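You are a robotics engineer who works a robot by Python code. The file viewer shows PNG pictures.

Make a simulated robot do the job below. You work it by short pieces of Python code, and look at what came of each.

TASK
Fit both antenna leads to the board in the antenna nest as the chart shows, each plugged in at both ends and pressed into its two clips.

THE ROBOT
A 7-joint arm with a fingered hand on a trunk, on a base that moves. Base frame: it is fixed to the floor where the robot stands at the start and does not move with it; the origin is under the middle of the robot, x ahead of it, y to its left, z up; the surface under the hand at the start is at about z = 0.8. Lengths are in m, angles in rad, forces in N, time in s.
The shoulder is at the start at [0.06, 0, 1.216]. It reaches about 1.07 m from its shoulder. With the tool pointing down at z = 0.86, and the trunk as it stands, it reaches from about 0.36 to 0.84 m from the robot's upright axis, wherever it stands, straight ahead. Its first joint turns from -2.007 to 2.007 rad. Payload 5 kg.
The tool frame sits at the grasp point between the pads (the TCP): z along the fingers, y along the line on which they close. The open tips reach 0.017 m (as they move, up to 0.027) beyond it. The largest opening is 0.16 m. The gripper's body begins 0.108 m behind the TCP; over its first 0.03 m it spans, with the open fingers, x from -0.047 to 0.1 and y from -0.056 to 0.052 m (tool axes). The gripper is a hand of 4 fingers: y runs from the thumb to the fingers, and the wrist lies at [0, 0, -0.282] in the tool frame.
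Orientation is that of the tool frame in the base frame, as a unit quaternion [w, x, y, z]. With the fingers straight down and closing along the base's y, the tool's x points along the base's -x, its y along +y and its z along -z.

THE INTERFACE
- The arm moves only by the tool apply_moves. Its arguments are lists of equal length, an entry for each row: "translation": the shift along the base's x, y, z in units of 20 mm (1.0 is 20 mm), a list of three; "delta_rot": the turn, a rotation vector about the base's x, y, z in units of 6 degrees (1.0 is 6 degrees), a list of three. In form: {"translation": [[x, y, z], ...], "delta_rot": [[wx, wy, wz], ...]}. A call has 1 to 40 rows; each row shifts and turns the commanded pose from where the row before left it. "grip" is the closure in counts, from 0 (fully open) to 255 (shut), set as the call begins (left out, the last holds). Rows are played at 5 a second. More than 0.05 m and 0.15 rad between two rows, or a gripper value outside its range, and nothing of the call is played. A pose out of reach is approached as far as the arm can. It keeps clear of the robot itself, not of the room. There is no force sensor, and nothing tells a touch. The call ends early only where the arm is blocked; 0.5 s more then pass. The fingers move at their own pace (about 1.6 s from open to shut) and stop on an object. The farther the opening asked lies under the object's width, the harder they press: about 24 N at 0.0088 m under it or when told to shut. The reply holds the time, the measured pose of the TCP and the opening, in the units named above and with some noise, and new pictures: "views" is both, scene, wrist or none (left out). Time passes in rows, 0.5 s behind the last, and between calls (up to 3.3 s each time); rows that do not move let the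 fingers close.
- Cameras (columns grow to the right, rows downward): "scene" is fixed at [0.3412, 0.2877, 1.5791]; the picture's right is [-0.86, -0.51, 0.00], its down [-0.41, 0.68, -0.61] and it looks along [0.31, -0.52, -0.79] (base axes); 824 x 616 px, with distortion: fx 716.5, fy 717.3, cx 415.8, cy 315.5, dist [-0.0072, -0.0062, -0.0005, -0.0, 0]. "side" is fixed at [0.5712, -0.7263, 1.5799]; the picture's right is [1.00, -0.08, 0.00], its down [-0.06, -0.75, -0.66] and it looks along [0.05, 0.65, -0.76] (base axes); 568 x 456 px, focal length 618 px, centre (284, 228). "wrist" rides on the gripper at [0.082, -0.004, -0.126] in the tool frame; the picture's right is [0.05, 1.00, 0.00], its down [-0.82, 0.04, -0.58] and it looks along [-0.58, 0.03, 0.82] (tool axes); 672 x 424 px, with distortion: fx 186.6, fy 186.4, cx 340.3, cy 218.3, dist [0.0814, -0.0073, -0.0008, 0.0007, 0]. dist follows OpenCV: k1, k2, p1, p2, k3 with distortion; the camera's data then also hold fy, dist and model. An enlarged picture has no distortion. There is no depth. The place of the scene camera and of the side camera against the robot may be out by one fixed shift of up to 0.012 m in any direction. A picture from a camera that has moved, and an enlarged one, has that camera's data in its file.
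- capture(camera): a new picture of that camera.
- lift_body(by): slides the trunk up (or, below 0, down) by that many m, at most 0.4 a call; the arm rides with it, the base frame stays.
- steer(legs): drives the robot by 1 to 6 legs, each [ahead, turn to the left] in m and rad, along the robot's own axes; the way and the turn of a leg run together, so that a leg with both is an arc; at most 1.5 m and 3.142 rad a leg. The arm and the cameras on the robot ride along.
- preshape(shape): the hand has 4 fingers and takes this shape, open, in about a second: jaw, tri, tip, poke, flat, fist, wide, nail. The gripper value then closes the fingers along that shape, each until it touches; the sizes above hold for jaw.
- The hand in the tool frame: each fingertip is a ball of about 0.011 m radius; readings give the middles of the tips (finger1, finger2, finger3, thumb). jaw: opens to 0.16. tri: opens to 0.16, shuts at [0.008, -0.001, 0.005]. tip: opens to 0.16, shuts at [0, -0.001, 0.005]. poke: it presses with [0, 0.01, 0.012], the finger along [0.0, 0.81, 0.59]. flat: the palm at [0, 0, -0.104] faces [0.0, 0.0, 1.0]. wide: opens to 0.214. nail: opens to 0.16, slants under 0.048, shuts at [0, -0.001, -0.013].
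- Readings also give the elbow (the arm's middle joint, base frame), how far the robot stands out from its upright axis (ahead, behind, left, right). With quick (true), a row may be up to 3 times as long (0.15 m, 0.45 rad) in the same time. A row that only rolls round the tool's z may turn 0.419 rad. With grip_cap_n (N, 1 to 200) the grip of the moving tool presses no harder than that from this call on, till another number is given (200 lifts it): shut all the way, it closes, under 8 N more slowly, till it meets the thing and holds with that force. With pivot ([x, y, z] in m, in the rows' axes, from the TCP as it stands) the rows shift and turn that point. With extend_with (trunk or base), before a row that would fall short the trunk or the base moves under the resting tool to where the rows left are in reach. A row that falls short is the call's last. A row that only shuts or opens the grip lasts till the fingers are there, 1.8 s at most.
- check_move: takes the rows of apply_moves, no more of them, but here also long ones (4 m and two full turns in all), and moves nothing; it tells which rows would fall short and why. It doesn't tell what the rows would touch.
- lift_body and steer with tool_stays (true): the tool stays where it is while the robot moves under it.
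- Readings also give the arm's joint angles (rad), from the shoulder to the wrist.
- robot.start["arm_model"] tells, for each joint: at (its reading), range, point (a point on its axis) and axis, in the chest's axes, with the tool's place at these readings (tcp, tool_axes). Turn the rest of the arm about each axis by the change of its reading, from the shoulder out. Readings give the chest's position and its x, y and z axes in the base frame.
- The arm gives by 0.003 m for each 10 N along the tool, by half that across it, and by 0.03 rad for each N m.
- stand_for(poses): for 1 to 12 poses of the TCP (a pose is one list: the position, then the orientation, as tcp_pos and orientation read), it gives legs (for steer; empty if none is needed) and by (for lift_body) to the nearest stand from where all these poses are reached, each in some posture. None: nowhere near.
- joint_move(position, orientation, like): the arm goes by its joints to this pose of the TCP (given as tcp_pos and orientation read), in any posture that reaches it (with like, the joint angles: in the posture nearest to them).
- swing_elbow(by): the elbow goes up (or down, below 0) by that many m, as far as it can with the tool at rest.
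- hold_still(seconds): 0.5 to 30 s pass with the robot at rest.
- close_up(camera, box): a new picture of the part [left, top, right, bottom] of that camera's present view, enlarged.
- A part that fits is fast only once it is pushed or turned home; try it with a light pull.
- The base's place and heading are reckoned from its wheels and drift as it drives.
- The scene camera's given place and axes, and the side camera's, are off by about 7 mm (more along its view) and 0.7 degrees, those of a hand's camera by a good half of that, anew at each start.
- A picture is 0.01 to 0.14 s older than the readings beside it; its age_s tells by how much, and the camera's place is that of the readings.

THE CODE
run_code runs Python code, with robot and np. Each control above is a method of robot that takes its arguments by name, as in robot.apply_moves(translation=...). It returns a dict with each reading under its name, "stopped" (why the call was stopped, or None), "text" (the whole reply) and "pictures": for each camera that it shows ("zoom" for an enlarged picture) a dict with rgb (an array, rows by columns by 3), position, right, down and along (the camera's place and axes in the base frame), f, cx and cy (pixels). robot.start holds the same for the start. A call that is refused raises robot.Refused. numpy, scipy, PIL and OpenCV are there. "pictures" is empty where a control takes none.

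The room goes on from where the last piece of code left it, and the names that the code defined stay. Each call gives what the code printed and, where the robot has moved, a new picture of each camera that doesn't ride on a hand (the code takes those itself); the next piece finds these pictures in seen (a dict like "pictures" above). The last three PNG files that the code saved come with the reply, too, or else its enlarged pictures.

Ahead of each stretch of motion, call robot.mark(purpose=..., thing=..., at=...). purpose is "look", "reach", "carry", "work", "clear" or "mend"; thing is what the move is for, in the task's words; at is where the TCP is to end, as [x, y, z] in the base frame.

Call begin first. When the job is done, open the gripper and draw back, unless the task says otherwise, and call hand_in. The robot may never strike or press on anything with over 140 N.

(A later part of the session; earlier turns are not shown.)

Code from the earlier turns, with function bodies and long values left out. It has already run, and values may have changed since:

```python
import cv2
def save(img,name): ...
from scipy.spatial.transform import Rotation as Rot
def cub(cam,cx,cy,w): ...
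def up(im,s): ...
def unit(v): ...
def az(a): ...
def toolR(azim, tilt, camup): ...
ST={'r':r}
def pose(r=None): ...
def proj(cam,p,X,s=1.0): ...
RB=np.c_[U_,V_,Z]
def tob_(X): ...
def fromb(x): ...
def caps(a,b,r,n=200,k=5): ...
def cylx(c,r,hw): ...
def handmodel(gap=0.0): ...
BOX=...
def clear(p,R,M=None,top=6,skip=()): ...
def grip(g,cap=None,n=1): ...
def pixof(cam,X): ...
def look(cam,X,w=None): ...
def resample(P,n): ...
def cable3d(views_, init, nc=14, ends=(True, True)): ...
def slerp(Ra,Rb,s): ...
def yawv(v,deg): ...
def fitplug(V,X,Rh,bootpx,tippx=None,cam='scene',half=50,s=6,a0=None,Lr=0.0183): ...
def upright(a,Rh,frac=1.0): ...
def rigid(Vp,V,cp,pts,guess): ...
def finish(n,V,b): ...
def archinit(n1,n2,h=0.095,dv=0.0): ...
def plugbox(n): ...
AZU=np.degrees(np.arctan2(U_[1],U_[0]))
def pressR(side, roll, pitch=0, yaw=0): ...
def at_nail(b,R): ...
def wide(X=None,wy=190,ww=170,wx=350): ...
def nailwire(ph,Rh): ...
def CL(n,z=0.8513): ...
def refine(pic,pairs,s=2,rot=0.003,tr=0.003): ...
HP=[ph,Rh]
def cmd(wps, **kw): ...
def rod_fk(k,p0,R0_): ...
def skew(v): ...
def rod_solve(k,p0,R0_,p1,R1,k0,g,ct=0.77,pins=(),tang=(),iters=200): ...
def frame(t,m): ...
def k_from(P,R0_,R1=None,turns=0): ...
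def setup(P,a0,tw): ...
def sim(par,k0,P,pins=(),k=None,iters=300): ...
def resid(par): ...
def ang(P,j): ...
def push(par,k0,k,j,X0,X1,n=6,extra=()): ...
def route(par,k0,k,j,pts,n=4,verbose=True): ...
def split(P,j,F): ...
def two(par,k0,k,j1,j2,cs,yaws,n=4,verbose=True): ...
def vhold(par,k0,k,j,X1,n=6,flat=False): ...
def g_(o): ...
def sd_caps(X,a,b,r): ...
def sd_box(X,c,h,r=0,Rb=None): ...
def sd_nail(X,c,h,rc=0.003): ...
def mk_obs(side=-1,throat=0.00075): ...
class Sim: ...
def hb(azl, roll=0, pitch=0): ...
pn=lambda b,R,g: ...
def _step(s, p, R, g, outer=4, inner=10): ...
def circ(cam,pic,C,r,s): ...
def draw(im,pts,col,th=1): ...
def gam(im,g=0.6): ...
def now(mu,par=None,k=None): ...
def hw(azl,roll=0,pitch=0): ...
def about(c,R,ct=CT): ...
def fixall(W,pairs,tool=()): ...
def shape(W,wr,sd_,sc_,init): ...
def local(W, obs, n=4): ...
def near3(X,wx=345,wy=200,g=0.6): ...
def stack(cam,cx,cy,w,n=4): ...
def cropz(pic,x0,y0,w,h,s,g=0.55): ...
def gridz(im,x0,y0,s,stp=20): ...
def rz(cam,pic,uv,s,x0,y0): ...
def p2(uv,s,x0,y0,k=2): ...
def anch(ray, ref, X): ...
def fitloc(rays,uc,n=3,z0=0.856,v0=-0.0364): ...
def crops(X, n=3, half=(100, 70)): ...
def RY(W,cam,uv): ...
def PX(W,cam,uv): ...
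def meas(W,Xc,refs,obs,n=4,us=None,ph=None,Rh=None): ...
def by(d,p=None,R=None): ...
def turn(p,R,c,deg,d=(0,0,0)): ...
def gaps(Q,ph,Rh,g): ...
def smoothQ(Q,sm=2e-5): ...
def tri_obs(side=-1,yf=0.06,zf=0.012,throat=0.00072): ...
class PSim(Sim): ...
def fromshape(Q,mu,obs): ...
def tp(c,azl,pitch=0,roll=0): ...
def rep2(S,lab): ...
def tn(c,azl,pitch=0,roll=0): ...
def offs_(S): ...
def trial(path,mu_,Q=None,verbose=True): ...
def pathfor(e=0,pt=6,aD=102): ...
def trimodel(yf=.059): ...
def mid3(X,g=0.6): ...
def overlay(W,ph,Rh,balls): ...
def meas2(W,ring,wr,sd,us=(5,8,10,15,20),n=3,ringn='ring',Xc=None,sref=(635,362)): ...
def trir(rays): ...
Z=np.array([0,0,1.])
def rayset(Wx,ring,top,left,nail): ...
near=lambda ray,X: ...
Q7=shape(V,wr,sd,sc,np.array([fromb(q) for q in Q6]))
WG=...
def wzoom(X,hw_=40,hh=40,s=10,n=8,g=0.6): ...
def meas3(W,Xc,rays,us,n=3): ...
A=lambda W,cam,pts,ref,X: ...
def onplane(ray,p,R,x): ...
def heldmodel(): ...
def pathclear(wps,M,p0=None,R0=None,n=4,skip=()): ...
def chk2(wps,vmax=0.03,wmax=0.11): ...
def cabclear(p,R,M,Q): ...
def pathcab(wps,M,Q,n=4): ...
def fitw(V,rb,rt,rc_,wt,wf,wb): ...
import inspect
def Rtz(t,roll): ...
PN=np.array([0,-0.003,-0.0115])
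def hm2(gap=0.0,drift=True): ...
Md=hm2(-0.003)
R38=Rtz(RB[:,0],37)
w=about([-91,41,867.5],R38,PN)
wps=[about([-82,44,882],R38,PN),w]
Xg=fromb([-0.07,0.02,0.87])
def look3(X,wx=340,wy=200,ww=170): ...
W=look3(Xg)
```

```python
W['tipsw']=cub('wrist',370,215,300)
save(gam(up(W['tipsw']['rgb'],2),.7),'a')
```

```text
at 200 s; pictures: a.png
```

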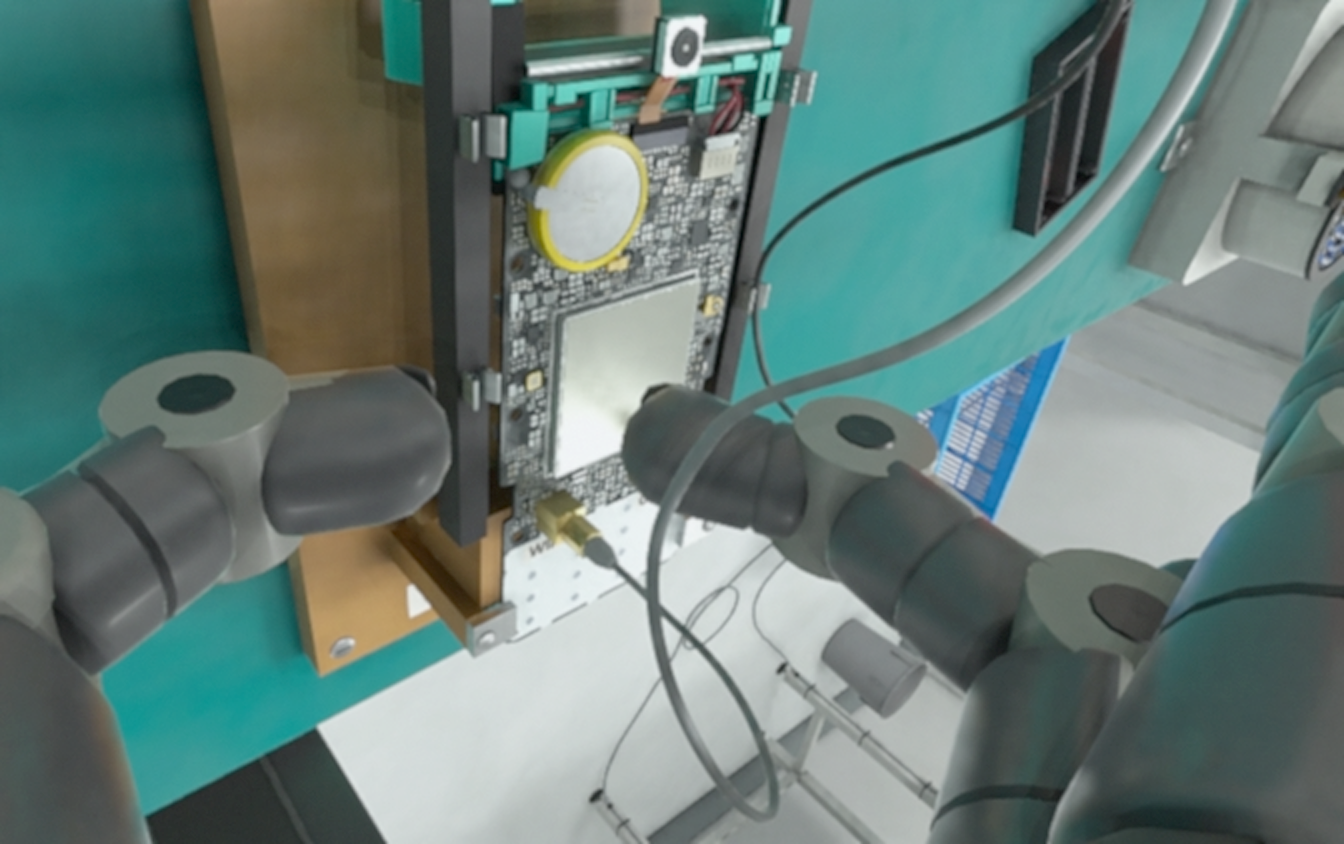

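```python
print(CL('clipG2'),tob_(CL('clipG2')))
W2=dict(W);W2['tips']=W['tipsw']
ph,Rh=fixall(W2,[(CL('clipG2'),(482,388)),(CL('clipG1'),(482,137)),(CL('clipB1'),(800,88)),(CL('clipB2'),(757,297))])
wr=[(614,567),(660,608),(715,662),(755,725),(772,780),(762,815),(735,800),(695,745),(665,670),(653,600),(660,530),(690,465),(735,414),(800,386),(880,362),(960,324),(1040,268),(1110,195),(1175,100),(1222,5)]
sd1=[(340,146),(378,151)];sd2=[(525,184),(553,185)];sd3=[(700,171),(750,162),(800,164),(860,177),(920,200),(962,238),(981,290),(978,350),(962,410),(950,450)]
init=[fromb(q) for q in [(-0.131,0.017,0.869),(-0.133,0.02,0.89),(-0.125,0.035,0.918),(-0.105,0.05,0.915),(-0.08,0.05,0.905),(-0.055,0.042,0.915),(-0.025,0.032,0.928),(0.0,0.028,0.91),(0.0,0.026,0.869)]]
vs=[('wrist',W2['fix'],2,np.array(wr,float))]+[('side',W['side'],2,np.array(p,float)) for p in(sd1,sd2,sd3)]
Q,L=cable3d(vs,init,nc=16)
QG=np.array([tob_(q) for q in resample(Q,37)[0]]);print((QG*1000).round(0)[::2])
print(((Q[::5]-ph)@Rh*1000).round(0))
```

```text
[ 0.6095 -0.117   0.8513] [-0.092   0.0369  0.8513]
hand fix mm [-1.68  1.92  0.21] [ 0.7  1.7  1.1 -0.7 -0.8 -1.2 -1.   0.3]
hand - HP (board mm) [-0.44 -0.07  0.74]
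cable length 0.2761 rms 0.46
[[-131.   17.  869.]
 [-136.   14.  883.]
 [-138.   14.  898.]
 [-137.   19.  912.]
 [-132.   29.  923.]
 [-123.   40.  926.]
 [-110.   47.  922.]
 [ -97.   50.  914.]
 [ -82.   51.  910.]
 [ -67.   50.  911.]
 [ -54.   46.  918.]
 [ -45.   40.  928.]
 [ -32.   35.  935.]
 [ -17.   31.  936.]
 [  -4.   29.  928.]
 [   2.   28.  915.]
 [   4.   27.  899.]
 [   2.   27.  884.]
 [   0.   26.  869.]]
[[-40.  17.   2.]
 [-44.  27.  -6.]
 [-46.  35. -16.]
 [-46.  41. -29.]
 [-43.  41. -43.]
 [-36.  36. -54.]
 [-26.  29. -58.]
 [-15.  22. -57.]
 [ -3.  16. -53.]
 [ 11.  14. -51.]
 [ 24.  15. -51.]
 [ 36.  22. -53.]
 [ 45.  31. -58.]
 [ 56.  39. -61.]
 [ 68.  44. -61.]
 [ 81.  44. -57.]
 [ 91.  39. -48.]
 [ 95.  32. -37.]
 [ 95.  25. -26.]
 [ 93.  17. -14.]
 [ 91.   9.  -3.]]
at 200 s; pictures: none, as the robot has not moved
```

```python
print(WG, [tob_(q)*1000 for q in (WG.values() if isinstance(WG,dict) else WG)])
Xw=fromb([0.088,0.042,0.803])
S=stack('side',*pixof('side',Xw),90,4)
save(cropz(S,*(proj('side',S,Xw)[0]-[140,100]).astype(int),280,200,5,1.0),'a')
print(proj('side',S,Xw))
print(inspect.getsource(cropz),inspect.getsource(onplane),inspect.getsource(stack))
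```

```text
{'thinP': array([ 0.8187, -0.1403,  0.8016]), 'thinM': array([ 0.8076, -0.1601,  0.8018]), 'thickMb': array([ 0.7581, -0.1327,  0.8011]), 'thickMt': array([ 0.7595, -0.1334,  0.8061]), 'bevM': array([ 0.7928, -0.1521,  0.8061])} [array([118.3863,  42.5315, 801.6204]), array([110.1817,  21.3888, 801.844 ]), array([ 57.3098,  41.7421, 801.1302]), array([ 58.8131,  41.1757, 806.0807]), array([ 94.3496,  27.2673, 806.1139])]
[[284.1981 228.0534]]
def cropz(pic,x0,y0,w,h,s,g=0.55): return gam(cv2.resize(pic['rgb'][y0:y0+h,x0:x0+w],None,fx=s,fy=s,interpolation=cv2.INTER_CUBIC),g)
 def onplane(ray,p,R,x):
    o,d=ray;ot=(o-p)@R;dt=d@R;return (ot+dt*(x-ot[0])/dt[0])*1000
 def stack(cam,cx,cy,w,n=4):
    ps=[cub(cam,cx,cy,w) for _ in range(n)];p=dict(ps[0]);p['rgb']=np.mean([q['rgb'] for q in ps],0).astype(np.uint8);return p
at 200 s; pictures: a.png
```

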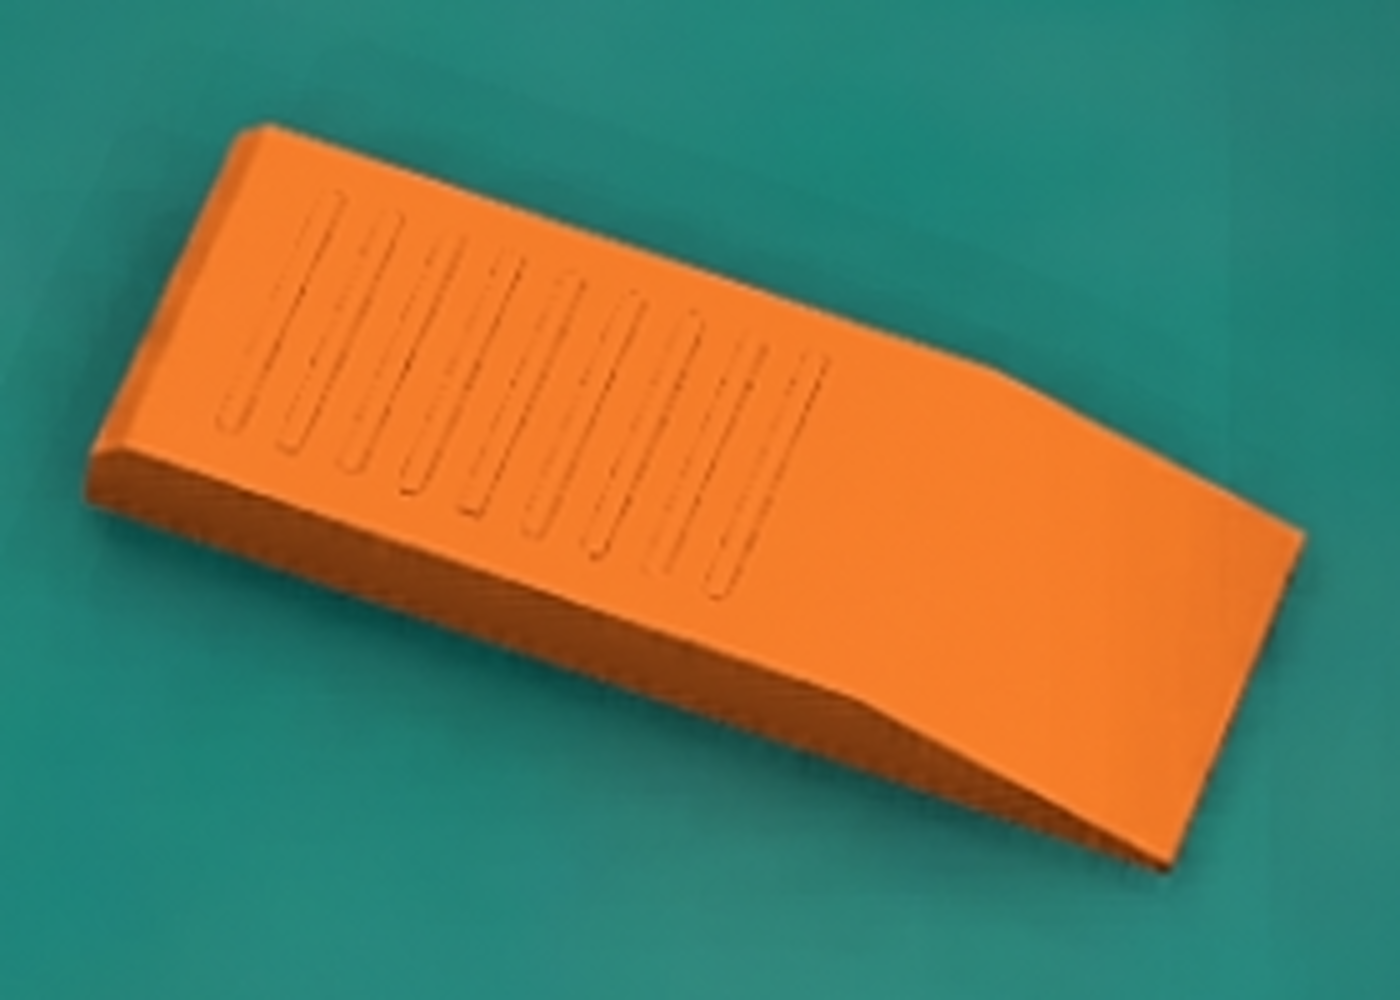

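```python
E0=(WG['thinP']+WG['thinM'])/2;E0[2]=0.8005
wv=WG['thinM']-WG['thickMb'];wv[2]=0;wv=unit(wv);waz=np.degrees(np.arctan2(wv[1],wv[0]));print(waz,tob_(E0))
RW0=np.c_[wv,np.cross(Z,wv),Z]   # wedge frame: x to the thin edge, z up
def wedge_pts():
    prof=[(0,0),(0,.0012),(-.017,.0058),(-.0555,.0058),(-.057,.004),(-.057,0)]
    return [np.array([[x,y,z] for x,z in prof+prof[:1]]) for y in(-.0113,.0113)]+[np.array([[x,-.0113,z],[x,.0113,z]]) for x,z in prof]
WP=wedge_pts()
x0,y0=(proj('side',S,Xw)[0]-[140,100]).astype(int)
im=cropz(S,x0,y0,280,200,5,1.0).copy()
for l in WP: draw(im,(proj('side',S,E0+l@RW0.T)-[x0,y0]+.5)*5-.5,(0,0,255))
save(im,'a')
NT=np.array([0,-0.0005,-0.001])
def wgrasp(tau,beta,dyaw,L=0.024,hn=0.0036):
    R=toolR(waz+dyaw,tau,True);h=az(waz+dyaw)
    R=Rot.from_rotvec(-h*np.radians(beta)).as_matrix()@R
    return E0-wv*L+Z*hn-R@NT,R
Mw=handmodel(0.030)
for tau in(10,15,20,25):
  for beta in(0,3,5):
    for dy in(0,6,10):
        p,R=wgrasp(tau,beta,dy);c=clear(p,R,Mw,12,skip=('orange',));d={k:(v,b) for v,k,b in c}
        print(tau,beta,dy,round(R[2,1],2),'park3',d['park3'],'ttip',d['ttip'][0],'ftip',d['ftip'][0],'tn',d['tnail'][0],'fn',d['fnail'][0],cabclear(p,R,Mw,QG),cabclear(p,R,Mw,Q7))
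```

```text
-28.952900248247037 [0.1143 0.032  0.8005]
10 0 0 0.0 park3 (-4.7, 'plate') ttip 3.6 ftip 3.7 tn 2.5 fn 2.9 (12.9, 'palm') (12.3, 'park3')
10 0 6 0.0 park3 (-1.2, 'table') ttip 3.6 ftip 3.7 tn 2.5 fn 2.9 (12.7, 'palm') (17.6, 'park3')
10 0 10 0.0 park3 (-1.2, 'table') ttip 3.6 ftip 3.7 tn 2.5 fn 2.9 (9.1, 'box') (21.6, 'park3')
10 3 0 0.05 park3 (-3.5, 'plate') ttip 2.2 ftip 5.0 tn 1.4 fn 4.0 (11.6, 'palm') (12.5, 'park3')
10 3 6 0.05 park3 (2.2, 'plate') ttip 2.2 ftip 5.0 tn 1.4 fn 4.0 (14.7, 'palm') (17.8, 'park3')
10 3 10 0.05 park3 (5.3, 'table') ttip 2.2 ftip 5.0 tn 1.4 fn 4.0 (15.2, 'palm') (21.9, 'park3')
10 5 0 0.09 park3 (0.1, 'plate') ttip 1.2 ftip 6.0 tn 0.6 fn 4.8 (10.1, 'palm') (11.6, 'park3')
10 5 6 0.09 park3 (4.0, 'plate') ttip 1.2 ftip 6.0 tn 0.6 fn 4.8 (17.0, 'palm') (18.4, 'park3')
10 5 10 0.09 park3 (9.6, 'table') ttip 1.2 ftip 6.0 tn 0.6 fn 4.8 (16.1, 'palm') (22.1, 'park3')
15 0 0 0.0 park3 (-4.8, 'plate') ttip 3.4 ftip 3.4 tn 1.9 fn 2.3 (5.8, 'park3') (9.4, 'park3')
15 0 6 0.0 park3 (-4.0, 'table') ttip 3.4 ftip 3.4 tn 1.9 fn 2.3 (2.8, 'palm') (14.0, 'park3')
15 0 10 0.0 park3 (-4.0, 'table') ttip 3.4 ftip 3.4 tn 1.9 fn 2.3 (6.7, 'palm') (16.1, 'park3')
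15 3 0 0.05 park3 (-4.8, 'plate') ttip 1.9 ftip 4.8 tn 0.7 fn 3.5 (5.7, 'palm') (10.5, 'park3')
15 3 6 0.05 park3 (0.6, 'plate') ttip 1.9 ftip 4.8 tn 0.7 fn 3.5 (7.2, 'palm') (13.5, 'park3')
15 3 10 0.05 park3 (2.5, 'table') ttip 1.9 ftip 4.8 tn 0.7 fn 3.5 (5.2, 'palm') (17.6, 'park3')
15 5 0 0.09 park3 (-2.3, 'plate') ttip 0.9 ftip 5.7 tn -0.0 fn 4.2 (2.0, 'palm') (10.1, 'park3')
15 5 6 0.09 park3 (2.7, 'plate') ttip 0.9 ftip 5.7 tn -0.0 fn 4.2 (9.9, 'park3') (14.1, 'park3')
15 5 10 0.09 park3 (6.8, 'table') ttip 0.9 ftip 5.7 tn -0.0 fn 4.2 (6.8, 'palm') (18.0, 'park3')
20 0 0 -0.0 park3 (-6.8, 'table') ttip 3.1 ftip 3.2 tn 1.2 fn 1.8 (1.0, 'park3') (9.2, 'park3')
20 0 6 -0.0 park3 (-6.8, 'table') ttip 3.1 ftip 3.2 tn 1.2 fn 1.8 (2.6, 'palm') (11.0, 'park3')
20 0 10 0.0 park3 (-6.8, 'table') ttip 3.1 ftip 3.2 tn 1.2 fn 1.8 (4.5, 'palm') (11.9, 'park3')
20 3 0 0.05 park3 (-4.6, 'plate') ttip 1.6 ftip 4.6 tn 0.1 fn 2.9 (1.9, 'palm') (9.5, 'park3')
20 3 6 0.05 park3 (-0.4, 'plate') ttip 1.6 ftip 4.6 tn 0.1 fn 2.9 (2.0, 'park3') (11.2, 'park3')
20 3 10 0.05 park3 (-0.4, 'table') ttip 1.6 ftip 4.6 tn 0.1 fn 2.9 (2.6, 'palm') (13.5, 'park3')
20 5 0 0.09 park3 (-3.8, 'plate') ttip 0.6 ftip 5.5 tn -0.6 fn 3.7 (2.1, 'park3') (9.7, 'park3')
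20 5 6 0.09 park3 (1.1, 'plate') ttip 0.6 ftip 5.5 tn -0.6 fn 3.7 (2.0, 'park3') (11.3, 'park3')
20 5 10 0.09 park3 (3.9, 'table') ttip 0.6 ftip 5.5 tn -0.6 fn 3.7 (4.3, 'park3') (14.3, 'park3')
25 0 0 0.0 park3 (-9.7, 'table') ttip 2.6 ftip 2.8 tn 0.6 fn 1.2 (2.5, 'park3') (10.5, 'park3')
25 0 6 0.0 park3 (-9.7, 'table') ttip 2.6 ftip 2.8 tn 0.6 fn 1.2 (2.0, 'palm') (9.4, 'park3')
25 0 10 -0.0 park3 (-9.7, 'table') ttip 2.6 ftip 2.8 tn 0.6 fn 1.2 (1.1, 'park3') (8.9, 'park3')
25 3 0 0.05 park3 (-4.7, 'plate') ttip 1.2 ftip 4.2 tn -0.5 fn 2.4 (1.0, 'park3') (9.8, 'park3')
25 3 6 0.05 park3 (-3.2, 'table') ttip 1.2 ftip 4.2 tn -0.5 fn 2.4 (0.9, 'park3') (10.1, 'park3')
25 3 10 0.05 park3 (-3.2, 'table') ttip 1.2 ftip 4.2 tn -0.5 fn 2.4 (1.4, 'palm') (10.2, 'park3')
25 5 0 0.09 park3 (-4.9, 'plate') ttip 0.2 ftip 5.1 tn -1.2 fn 3.2 (1.2, 'park3') (9.3, 'park3')
25 5 6 0.09 park3 (-0.6, 'bar') ttip 0.2 ftip 5.1 tn -1.2 fn 3.2 (1.3, 'park3') (9.2, 'park3')
25 5 10 0.09 park3 (1.1, 'table') ttip 0.2 ftip 5.1 tn -1.2 fn 3.2 (1.3, 'park3') (11.4, 'park3')
at 200 s; pictures: a.png
```

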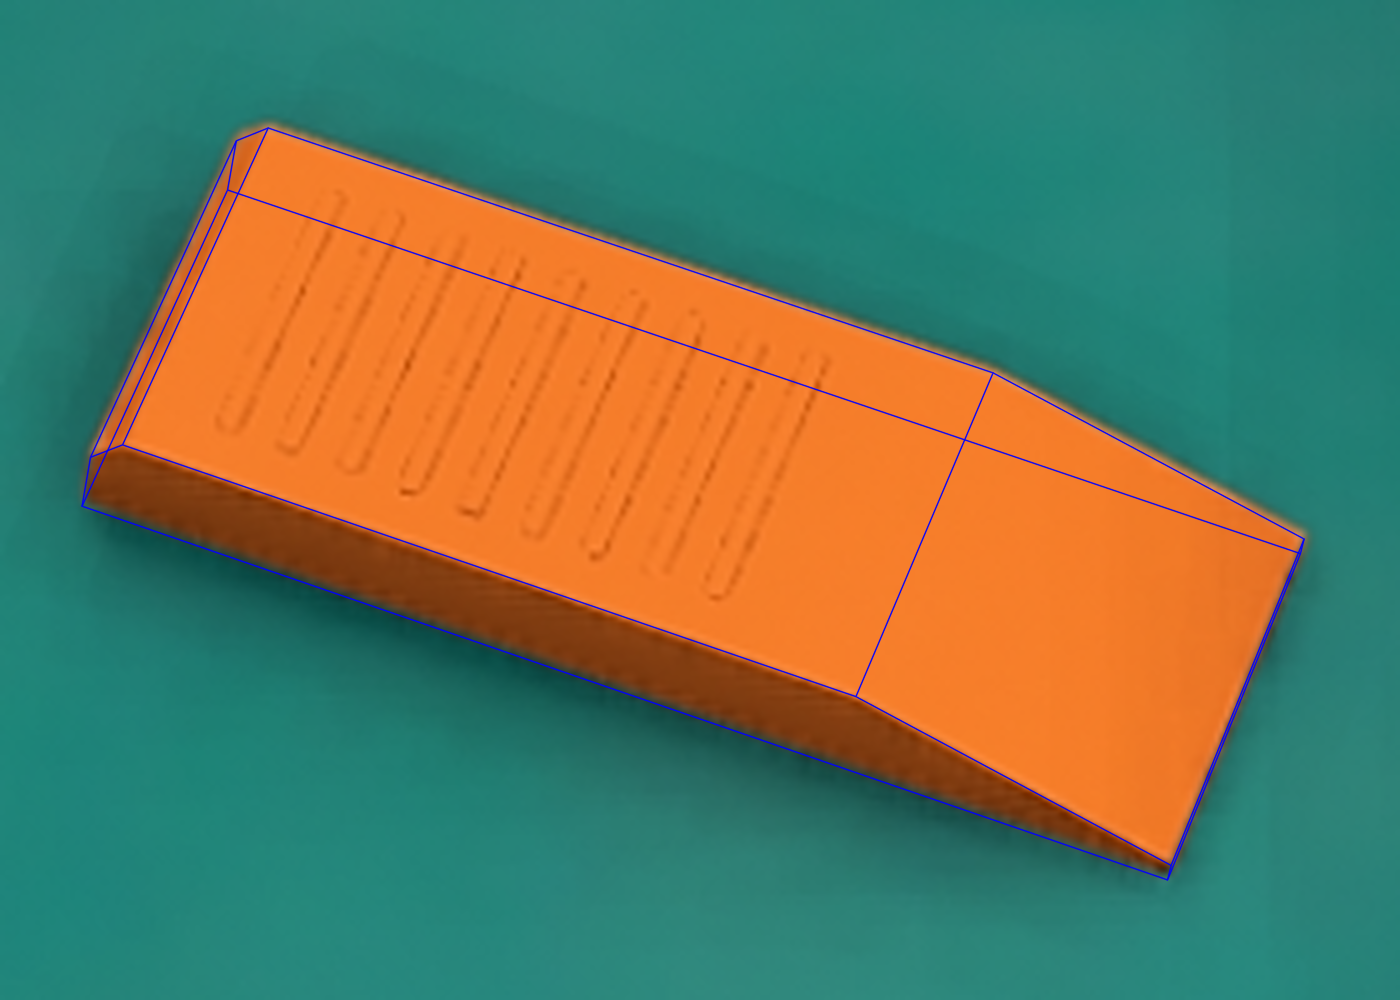

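```python
def held(tau,L=0.024,hn=0.0036,camside=True):
    # wedge frame in the tool frame
    t=np.radians(tau);s=1 if camside else -1
    w=np.array([s*np.cos(t),0,np.sin(t)]);n=np.array([s*np.sin(t),0,-np.cos(t)])
    return NT+w*L-n*hn,np.c_[w,np.cross(n,w),n]
def wpose(c,dirn,p,HW,roll=0,yaw=0):
    # edge centre at board mm c; thin end points toward dirn*u, pitched down by p; roll>0 lifts the +v corner
    h=az(AZU+yaw+(0 if dirn>0 else 180));pp=np.radians(p)
    w=h*np.cos(pp)-Z*np.sin(pp);n=h*np.sin(pp)+Z*np.cos(pp);Rw=np.c_[w,np.cross(n,w),n]
    Rw=Rot.from_rotvec(RB[:,0]*np.radians(roll)).as_matrix()@Rw
    R=Rw@HW[1].T;return fromb(np.array(c)/1000)-R@HW[0],R
Mh=hm2(0.018)
for camside in(True,False):
  HW=held(12,camside=camside);print('camside',camside)
  for nm,c,dn,Qs in(('B2',[-96,-44,848.2],1,Q7),('B1',[-51,-44,848.2],1,Q7),('G2',[-88,44,848.2],-1,QG),('G1',[-43,44,848.2],-1,QG),('B2',[-88,-44,848.2],-1,Q7),('B1',[-43,-44,848.2],-1,Q7),('G2',[-96,44,848.2],1,QG),('G1',[-51,44,848.2],1,QG)):
    for pch in(45,58):
        p,R=wpose(c,dn,pch,HW);print(nm,dn,pch,'fing v %.0f'%(RB.T@R[:,1])[1],clear(p,R,Mh,2),'B',cabclear(p,R,Mh,Q7),'G',cabclear(p,R,Mh,QG))
```

```text
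camside True
B2 1 45 fing v -1 [(13.2, 'ttip', 'plug_cell'), (14.0, 'tnail', 'plug_cell')] B (14.0, 'fnail') G (12.6, 'tdip')
B2 1 58 fing v -1 [(15.6, 'tnail', 'clipB2'), (16.0, 'tdip', 'can')] B (13.9, 'palm') G (11.5, 'tdip')
B1 1 45 fing v -1 [(13.8, 'tnail', 'teal'), (14.9, 'tdip', 'coin')] B (1.7, 'ttip') G (4.3, 'tdip')
B1 1 58 fing v -1 [(12.4, 'tdip', 'camm'), (15.3, 'tnail', 'teal')] B (0.6, 'ttip') G (1.4, 'tdip')
G2 -1 45 fing v 1 [(13.6, 'tnail', 'coin'), (14.7, 'ttip', 'coin')] B (12.9, 'tdip') G (24.7, 'ftip')
G2 -1 58 fing v 1 [(15.6, 'tnail', 'clipG2'), (16.0, 'tdip', 'can')] B (1.1, 'tdip') G (17.4, 'tdip')
G1 -1 45 fing v 1 [(12.4, 'tdip', 'camm'), (14.8, 'tnail', 'teal')] B (10.7, 'tdip') G (2.5, 'palm')
G1 -1 58 fing v 1 [(13.4, 'tdip', 'camm'), (15.2, 'ttip', 'coin')] B (16.0, 'tdip') G (4.6, 'palm')
B2 -1 45 fing v 1 [(-0.0, 'park1d', 'clipG2'), (16.3, 'fnail', 'board')] B (11.6, 'fnail') G (0.9, 'park3')
B2 -1 58 fing v 1 [(-2.7, 'park1d', 'railG'), (15.9, 'park1', 'plug_wifi')] B (17.6, 'fnail') G (0.7, 'park1d')
B1 -1 45 fing v 1 [(-0.1, 'park1d', 'clipG1'), (13.2, 'park3d', 'plug_antG')] B (7.4, 'ftip') G (1.3, 'park1')
B1 -1 58 fing v 1 [(-2.7, 'park1d', 'railG'), (15.3, 'fdip', 'camm')] B (3.3, 'ftip') G (0.5, 'park3')
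G2 1 45 fing v -1 [(-0.0, 'park1d', 'clipB2'), (13.6, 'ftip', 'plug_wifi')] B (0.4, 'park1d') G (3.2, 'palm')
G2 1 58 fing v -1 [(-2.7, 'park1d', 'railB'), (16.5, 'park1', 'clipB1')] B (0.4, 'park3d') G (1.7, 'palm')
G1 1 45 fing v -1 [(0.1, 'park1d', 'railB'), (12.4, 'fnail', 'coin')] B (0.9, 'park1d') G (17.4, 'park1d')
G1 1 58 fing v -1 [(-2.7, 'park1d', 'railB'), (9.2, 'park1', 'plug_antB')] B (0.1, 'fdip') G (22.8, 'park1d')
camside False
B2 1 45 fing v 1 [(-0.0, 'park3d', 'clipG2'), (13.9, 'ftip', 'plug_cell')] B (13.2, 'tnail') G (1.3, 'park3')
B2 1 58 fing v 1 [(-2.7, 'park3d', 'railG'), (16.3, 'park3', 'clipG1')] B (13.0, 'park3d') G (1.1, 'park1')
B1 1 45 fing v 1 [(-0.1, 'park3d', 'clipG1'), (14.5, 'fnail', 'teal')] B (2.6, 'ftip') G (0.7, 'park3d')
B1 1 58 fing v 1 [(-2.7, 'park3d', 'railG'), (9.0, 'park3', 'plug_antG')] B (1.3, 'ftip') G (0.3, 'park3d')
G2 -1 45 fing v -1 [(-0.0, 'park3d', 'clipB2'), (13.8, 'fnail', 'coin')] B (0.7, 'park3') G (12.4, 'park3d')
G2 -1 58 fing v -1 [(-2.7, 'park3d', 'railB'), (16.3, 'park3', 'plug_cell')] B (0.6, 'park3d') G (14.5, 'park3d')
G1 -1 45 fing v -1 [(0.1, 'park3d', 'railB'), (13.3, 'park1d', 'plug_antB')] B (0.5, 'park3d') G (3.0, 'palm')
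G1 -1 58 fing v -1 [(-2.7, 'park3d', 'railB'), (15.3, 'fdip', 'camm')] B (0.6, 'park3d') G (2.1, 'park3d')
B2 -1 45 fing v -1 [(15.6, 'tnail', 'board'), (16.1, 'ttip', 'can')] B (11.4, 'tnail') G (9.4, 'tdip')
B2 -1 58 fing v -1 [(15.6, 'tnail', 'clipB2'), (16.0, 'tdip', 'can')] B (17.3, 'tnail') G (1.5, 'tdip')
B1 -1 45 fing v -1 [(12.4, 'tdip', 'camm'), (14.8, 'tnail', 'teal')] B (4.8, 'ttip') G (4.0, 'tdip')
B1 -1 58 fing v -1 [(13.4, 'tdip', 'camm'), (15.3, 'tnail', 'teal')] B (1.4, 'ttip') G (5.8, 'palm')
G2 1 45 fing v 1 [(13.1, 'ttip', 'plug_wifi'), (13.6, 'tnail', 'plug_wifi')] B (17.5, 'tdip') G (2.6, 'palm')
G2 1 58 fing v 1 [(15.6, 'tnail', 'clipG2'), (16.0, 'tdip', 'can')] B (12.4, 'tdip') G (1.4, 'palm')
G1 1 45 fing v 1 [(11.7, 'tnail', 'coin'), (13.6, 'ttip', 'coin')] B (0.6, 'tdip') G (18.4, 'palm')
G1 1 58 fing v 1 [(12.4, 'tdip', 'camm'), (13.1, 'tnail', 'coin')] B (1.3, 'tdip') G (22.9, 'tdip')
at 200 s; pictures: none, as the robot has not moved
```

```python
pw,Rw=wgrasp(10,2.5,4,hn=0.0024)
Mw=handmodel(0.030)
for k in('park1','park3'): Mw[k]=Mw[k]+[0,0.002,-0.002]
print(clear(pw,Rw,Mw,7,skip=('orange',)),cabclear(pw,Rw,Mw,QG),cabclear(pw,Rw,Mw,Q7))
R0=HP[1]
w1=(HP[0]+R0@[0,0.015,-0.012],R0)
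w2=(HP[0]+R0@[0,0.017,-0.078],R0)
w3=(fromb([0.0,0.085,0.975]),slerp(R0,Rw,0.45))
w4=(pw+Z*0.125+RB@[0.005,0.01,0],Rw)
w5=(pw+Z*0.022,Rw)
wps=[w1,w2,w3,w4,w5]
pathclear(wps,Mw,skip=('orange',));pathcab(wps,Mw,QG,6);pathcab(wps,Mw,Q7);chk2(wps+[(pw,Rw)])
HW=held(10,hn=0.0024)
for c,dn in(([-96,-44,848.2],1),([-43,-44,848.2],1)):
    chk2([wpose(c,dn,52,HW)],0.045,0.14)
```

```text
[(0.4, 'tnail', 'table'), (0.7, 'park3', 'plate'), (1.2, 'ttip', 'table'), (2.6, 'fnail', 'table'), (3.6, 'ftip', 'table'), (5.4, 'tdip', 'table'), (11.8, 'fdip', 'table')] (14.4, 'palm') (14.6, 'park3')
0 [(7.9, 'tnail', 'clipG2'), (9.5, 'tnail', 'clipG2'), (12.9, 'tnail', 'clipG2'), (15.6, 'ttip', 'clipG2')]
1 [(32.1, 'ttip', 'clipG2'), (48.6, 'ttip', 'clipG2'), (65.0, 'ttip', 'clipG2'), (81.5, 'ttip', 'clipG2')]
2 [(95.3, 'tnail', 'clipG1'), (104.6, 'tnail', 'plug_antG'), (111.6, 'fnail', 'plug_antG'), (120.3, 'fnail', 'plug_antG')]
3 [(104.9, 'fnail', 'plug_antG'), (95.0, 'fnail', 'plug_antG'), (86.8, 'park3', 'plug_antB'), (71.5, 'park3', 'plug_antB')]
4 [(50.9, 'park3', 'plug_antB'), (33.7, 'park3', 'plug_antB'), (18.3, 'park3', 'plug_antB'), (10.3, 'park3', 'bar')]
0 [(25.9, 'fdip'), (28.0, 'fdip'), (27.8, 'ftip'), (27.3, 'ftip'), (27.1, 'ftip'), (25.5, 'ttip')]
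1 [(18.9, 'ttip'), (15.0, 'ftip'), (13.6, 'ftip'), (16.4, 'fnail'), (20.2, 'fnail'), (27.8, 'fnail')]
2 [(36.7, 'fnail'), (35.3, 'fnail'), (38.2, 'fnail'), (43.7, 'ftip'), (50.7, 'ftip'), (59.4, 'ftip')]
3 [(53.1, 'ftip'), (50.4, 'ftip'), (49.3, 'fdip'), (53.0, 'fdip'), (61.1, 'fdip'), (69.2, 'park3')]
4 [(59.8, 'park3'), (50.7, 'park3'), (42.0, 'park3'), (34.1, 'park3'), (24.5, 'palm'), (17.4, 'palm')]
0 [(33.5, 'fdip'), (34.7, 'fdip'), (36.4, 'fdip'), (38.4, 'fdip')]
1 [(52.4, 'fdip'), (67.2, 'ftip'), (81.3, 'ftip'), (96.0, 'fnail')]
2 [(103.9, 'ftip'), (105.3, 'ftip'), (110.4, 'ftip'), (119.3, 'ftip')]
3 [(94.6, 'park3'), (73.2, 'park3'), (58.2, 'park3'), (53.5, 'park3')]
4 [(37.0, 'park3'), (24.9, 'park3'), (18.0, 'park3'), (13.3, 'park3')]
17 rows every row is in reach
fingertips at the last pose, as now bent (base frame): [[0.765, -0.261, 0.827], [0.781, -0.159, 0.815], [0.712, -0.237, 0.817], [0.802, -0.113, 0.815]]
9 rows every row is in reach
fingertips at the last pose, as now bent (base frame): [[0.596, -0.322, 0.858], [0.586, -0.219, 0.877], [0.552, -0.316, 0.899], [0.595, -0.169, 0.878]]
9 rows would fall short: row 8, 9 (row 8: the arm is stretched; short by 0.004 m and 0.035 rad; no clear posture reaches the last pose from here; it does with the base 0.1 m ahead and 0.0 to the left; it does with the tool turned by [0.227, -0.401, -0.244] rad about the base axes; with extend_with the robot looks for a place from which the rows are in reach)
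fingertips at the last pose, as now bent (base frame): [[0.649, -0.329, 0.858], [0.639, -0.227, 0.877], [0.605, -0.323, 0.899], [0.647, -0.177, 0.
at 200 s; pictures: scene, side
```

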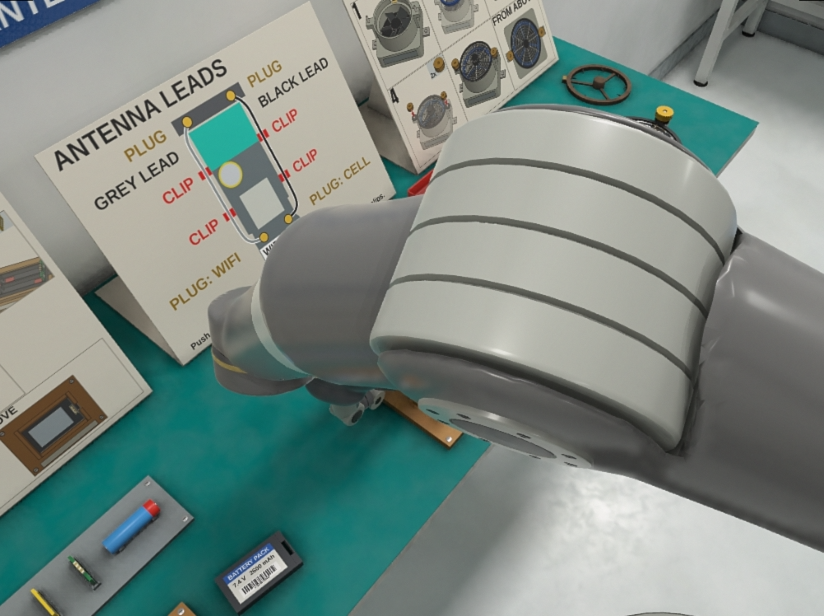

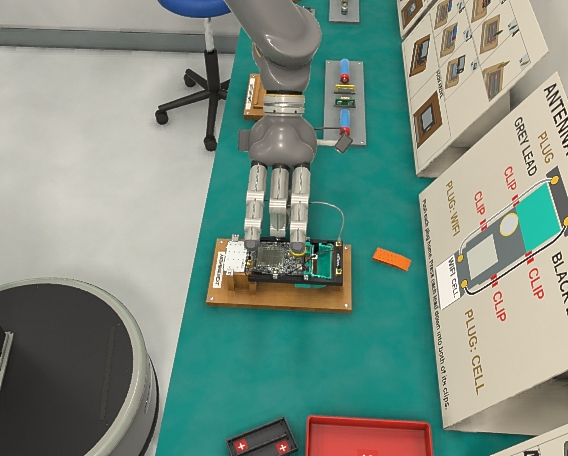

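```python
robot.mark(purpose='reach',thing='wedge, to press the leads into their clips',at=pw.round(4).tolist())
r=cmd(wps,vmax=0.02,wmax=0.10,grip=207)
Xw=E0-wv*0.026+Z*0.003
W=mid3(Xw,g=0.9)
```

```text
t 204.6 stopped None tcp [0.7924, -0.1376, 0.8236] q [0.042, 0.972, -0.214, 0.082] open 0.029 
 tips [[0.0295, 0.1234, -0.0141], [-0.0003, 0.0263, -0.0119], [-0.0306, 0.1247, -0.0149], [0.0, -0.0266, -0.0146]] 
 joints [0.059, 1.197, -0.175, 1.077, -0.124, 0.836, 1.609] chest [-0.0005, -0.0005, 1.2145]
at 205 s; pictures: scene, side, a.png, b.png, c.png
```

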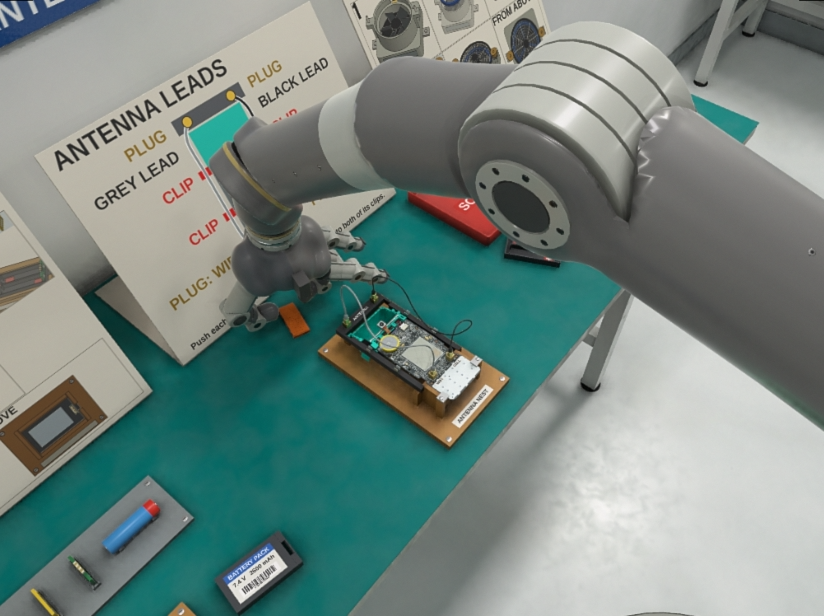

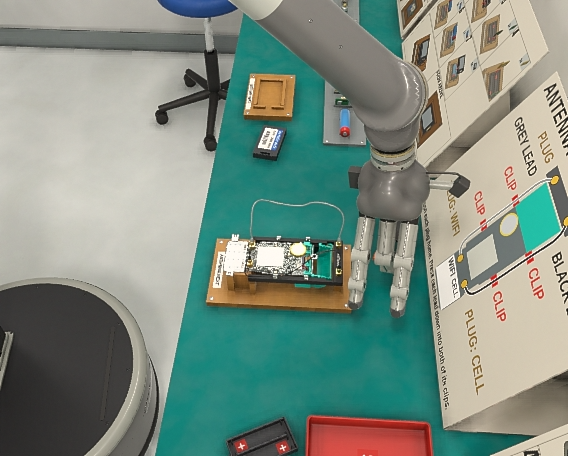

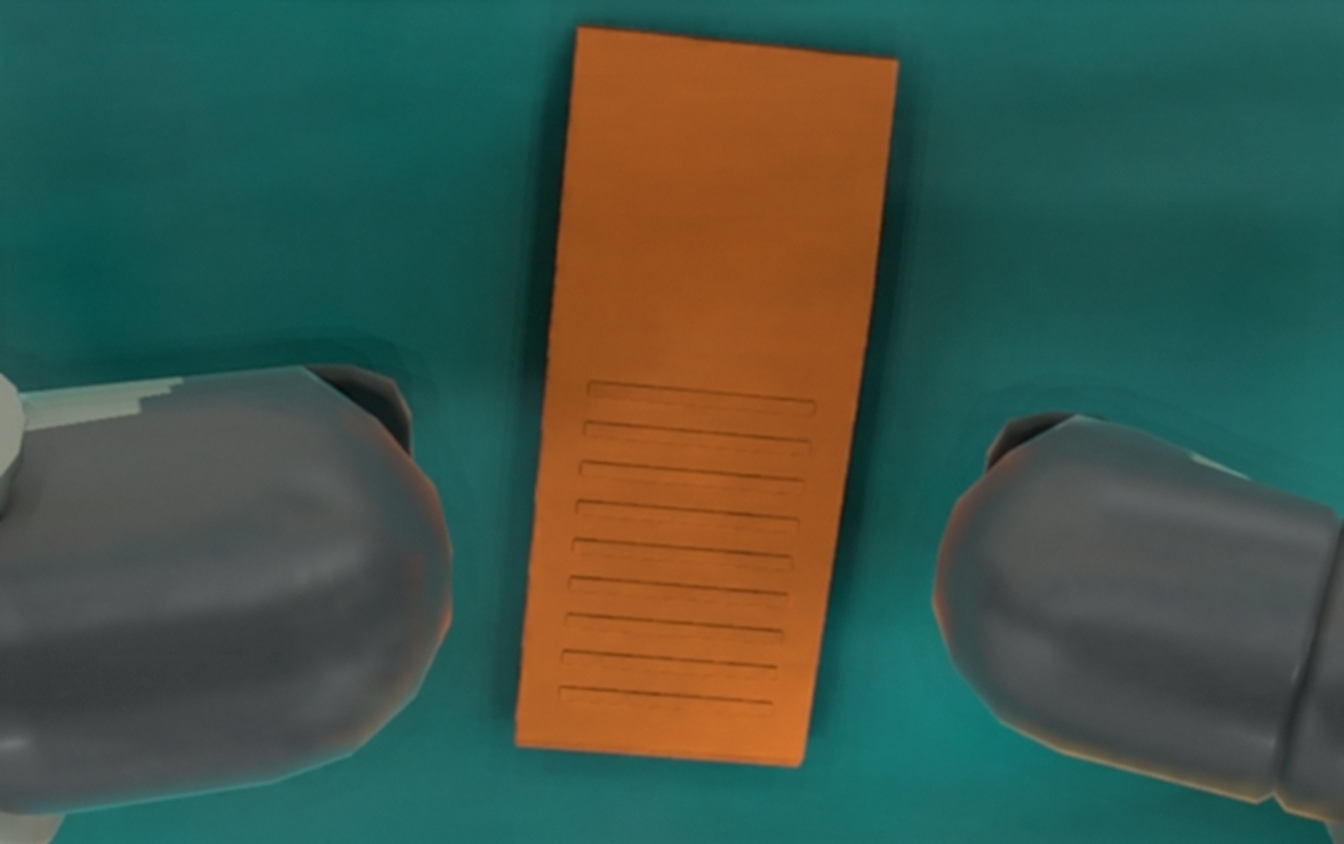

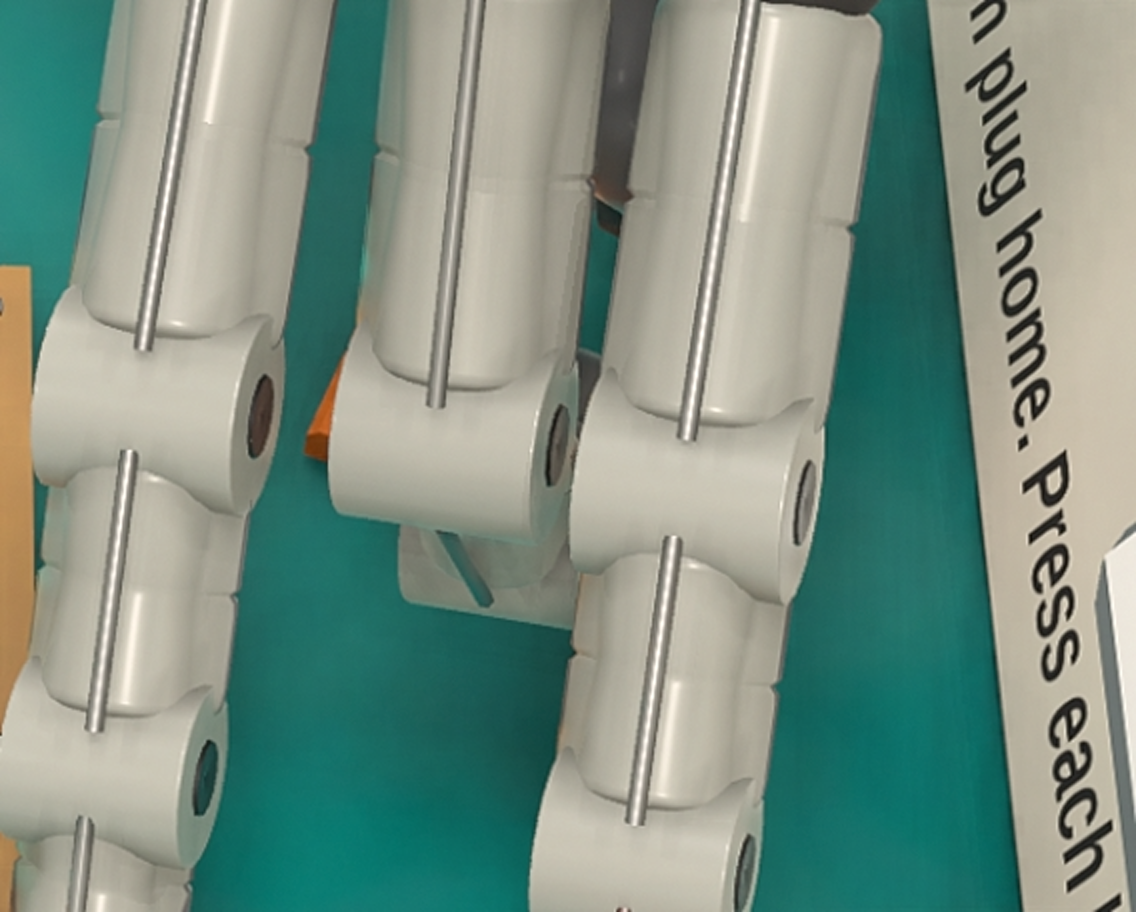

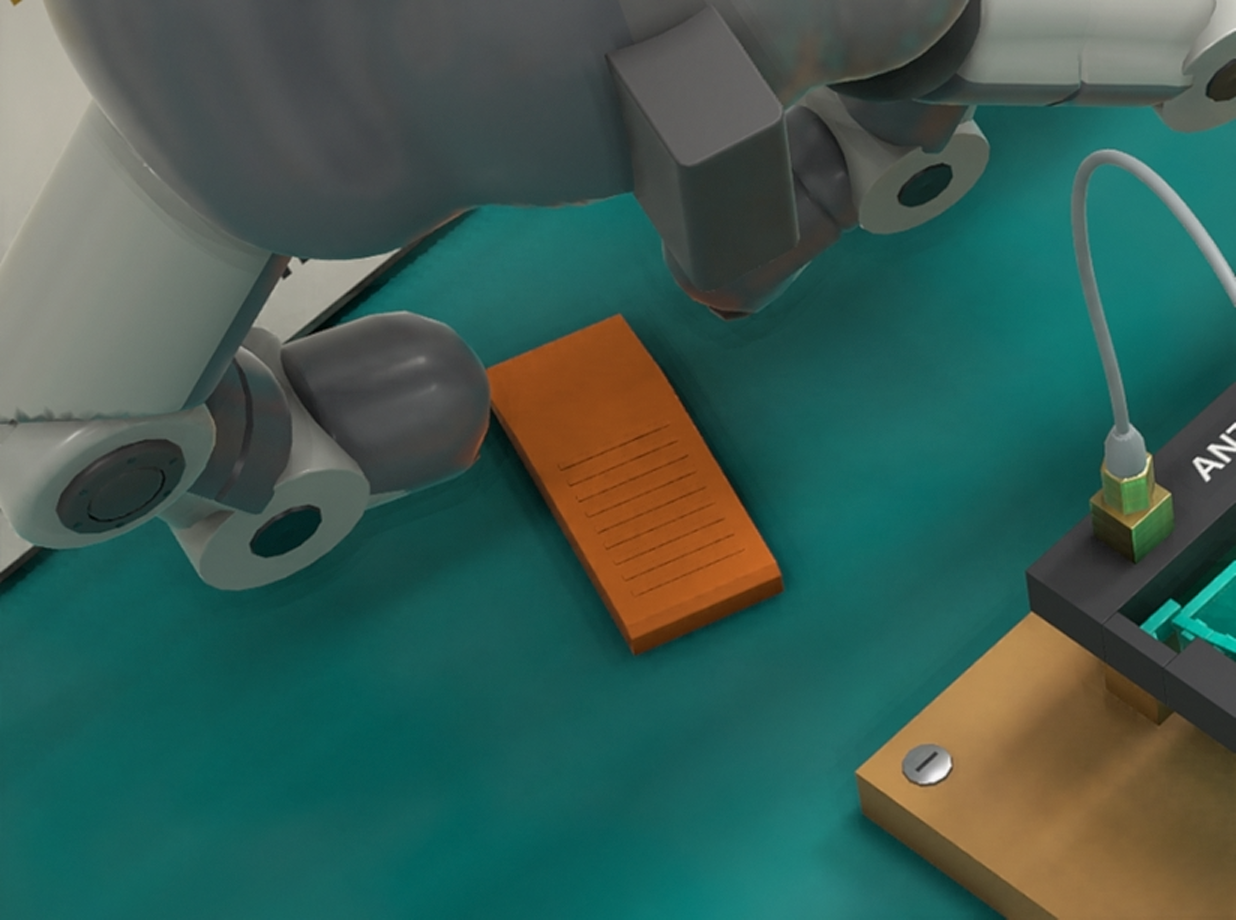

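```python
wp=lambda x,y,z:E0+RW0@np.array([x,y,z])/1000
ph,Rh=fixall(W,[(wp(0,11.3,1.2),(579.5,28)),(wp(0,-11.3,1.2),(898.5,61)),(wp(-55.5,11.3,5.8),(516,744)),(wp(-55.5,-11.3,5.8),(802,766))])
print('ph-HP tool',Rh.T@(ph-HP[0])*1000,'rot',np.degrees(Rot.from_matrix(Rh@HP[1].T).as_rotvec()))
print('reading-HP',(pose()[0]-HP[0])*1000, (ph-HP[0])*1000)
im=up(W['tips']['rgb'],2).copy()
for l in WP: draw(im,proj('wrist',W['fix'],E0+l@RW0.T,2),(0,0,255))
for t in([0,0.0263-.011,-0.0119],[0,-0.0266+.013,-0.0146]):
    c=proj('wrist',W['fix'],ph+Rh@np.array(t),2)[0];cv2.circle(im,tuple(int(x) for x in c),4,(255,0,0),2)
for k in('fnail','tnail'):
    for c in proj('wrist',W['fix'],ph+handmodel(0.029)[k]@Rh.T,2): cv2.circle(im,tuple(int(x) for x in c),3,(255,255,0),1)
save(im,'a')
```

```text
hand fix mm [-0.64  2.63  1.01] [-0.  -0.2 -0.5 -0.1  0.5  0.5 -0.  -0.1]
hand - HP (board mm) [ 0.72  1.87 -1.7 ]
ph-HP tool [-0.1535 -2.0751  1.6026] rot [-0.2235 -0.2466 -0.1244]
reading-HP [ 0.3142  1.5454 -0.3379] [ 0.9714  1.7538 -1.6966]
at 205 s; pictures: a.png
```

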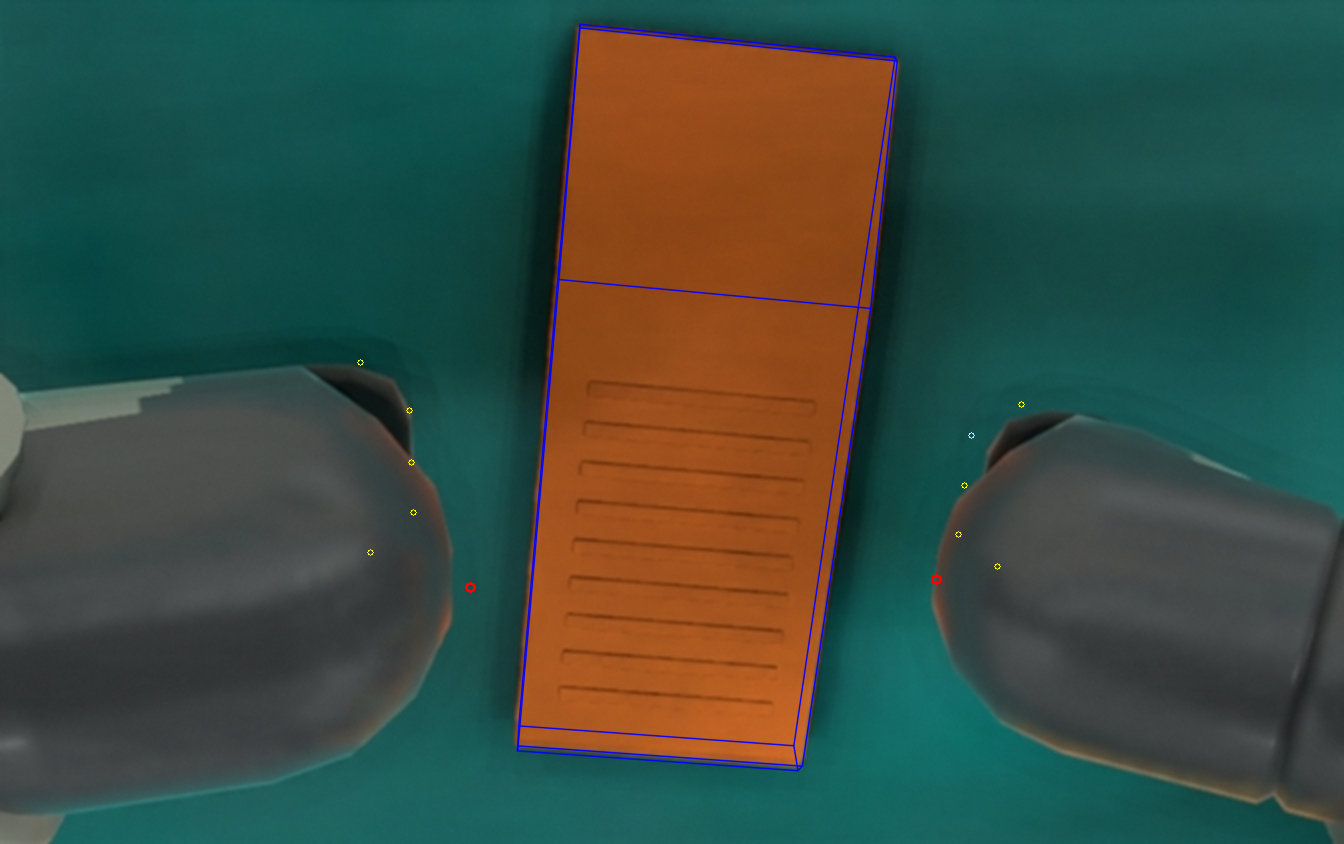

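```python
off=np.array([0.0009,0.0018,-0.0008])
r=cmd([(pw-off+Z*0.006,Rw),(pw-off,Rw)],vmax=0.005)
r=grip(255,8)
W=mid3(Xw,g=0.9)
```

```text
t 206.2 stopped None tcp [0.7917, -0.1406, 0.8024] q [0.042, 0.972, -0.214, 0.082] open 0.029 
 tips [[0.0295, 0.1234, -0.0141], [-0.0003, 0.0263, -0.0119], [-0.0306, 0.1247, -0.0149], [0.0, -0.0266, -0.0146]] 
 joints [0.065, 1.232, -0.173, 1.065, -0.113, 0.808, 1.616] chest [-0.0004, -0.0006, 1.2145]
t 207.7 stopped None tcp [0.7912, -0.1415, 0.8031] q [0.044, 0.972, -0.214, 0.082] open 0.0137 
 tips [[0.0298, 0.1142, -0.0058], [0.0005, 0.0164, -0.0119], [-0.0297, 0.1213, -0.0112], [-0.0001, -0.0218, -0.0145]] 
 joints [0.063, 1.232, -0.176, 1.063, -0.119, 0.812, 1.614] chest [-0.0006, -0.0007, 1.2145]
at 208 s; pictures: scene, side, a.png, b.png, c.png
```

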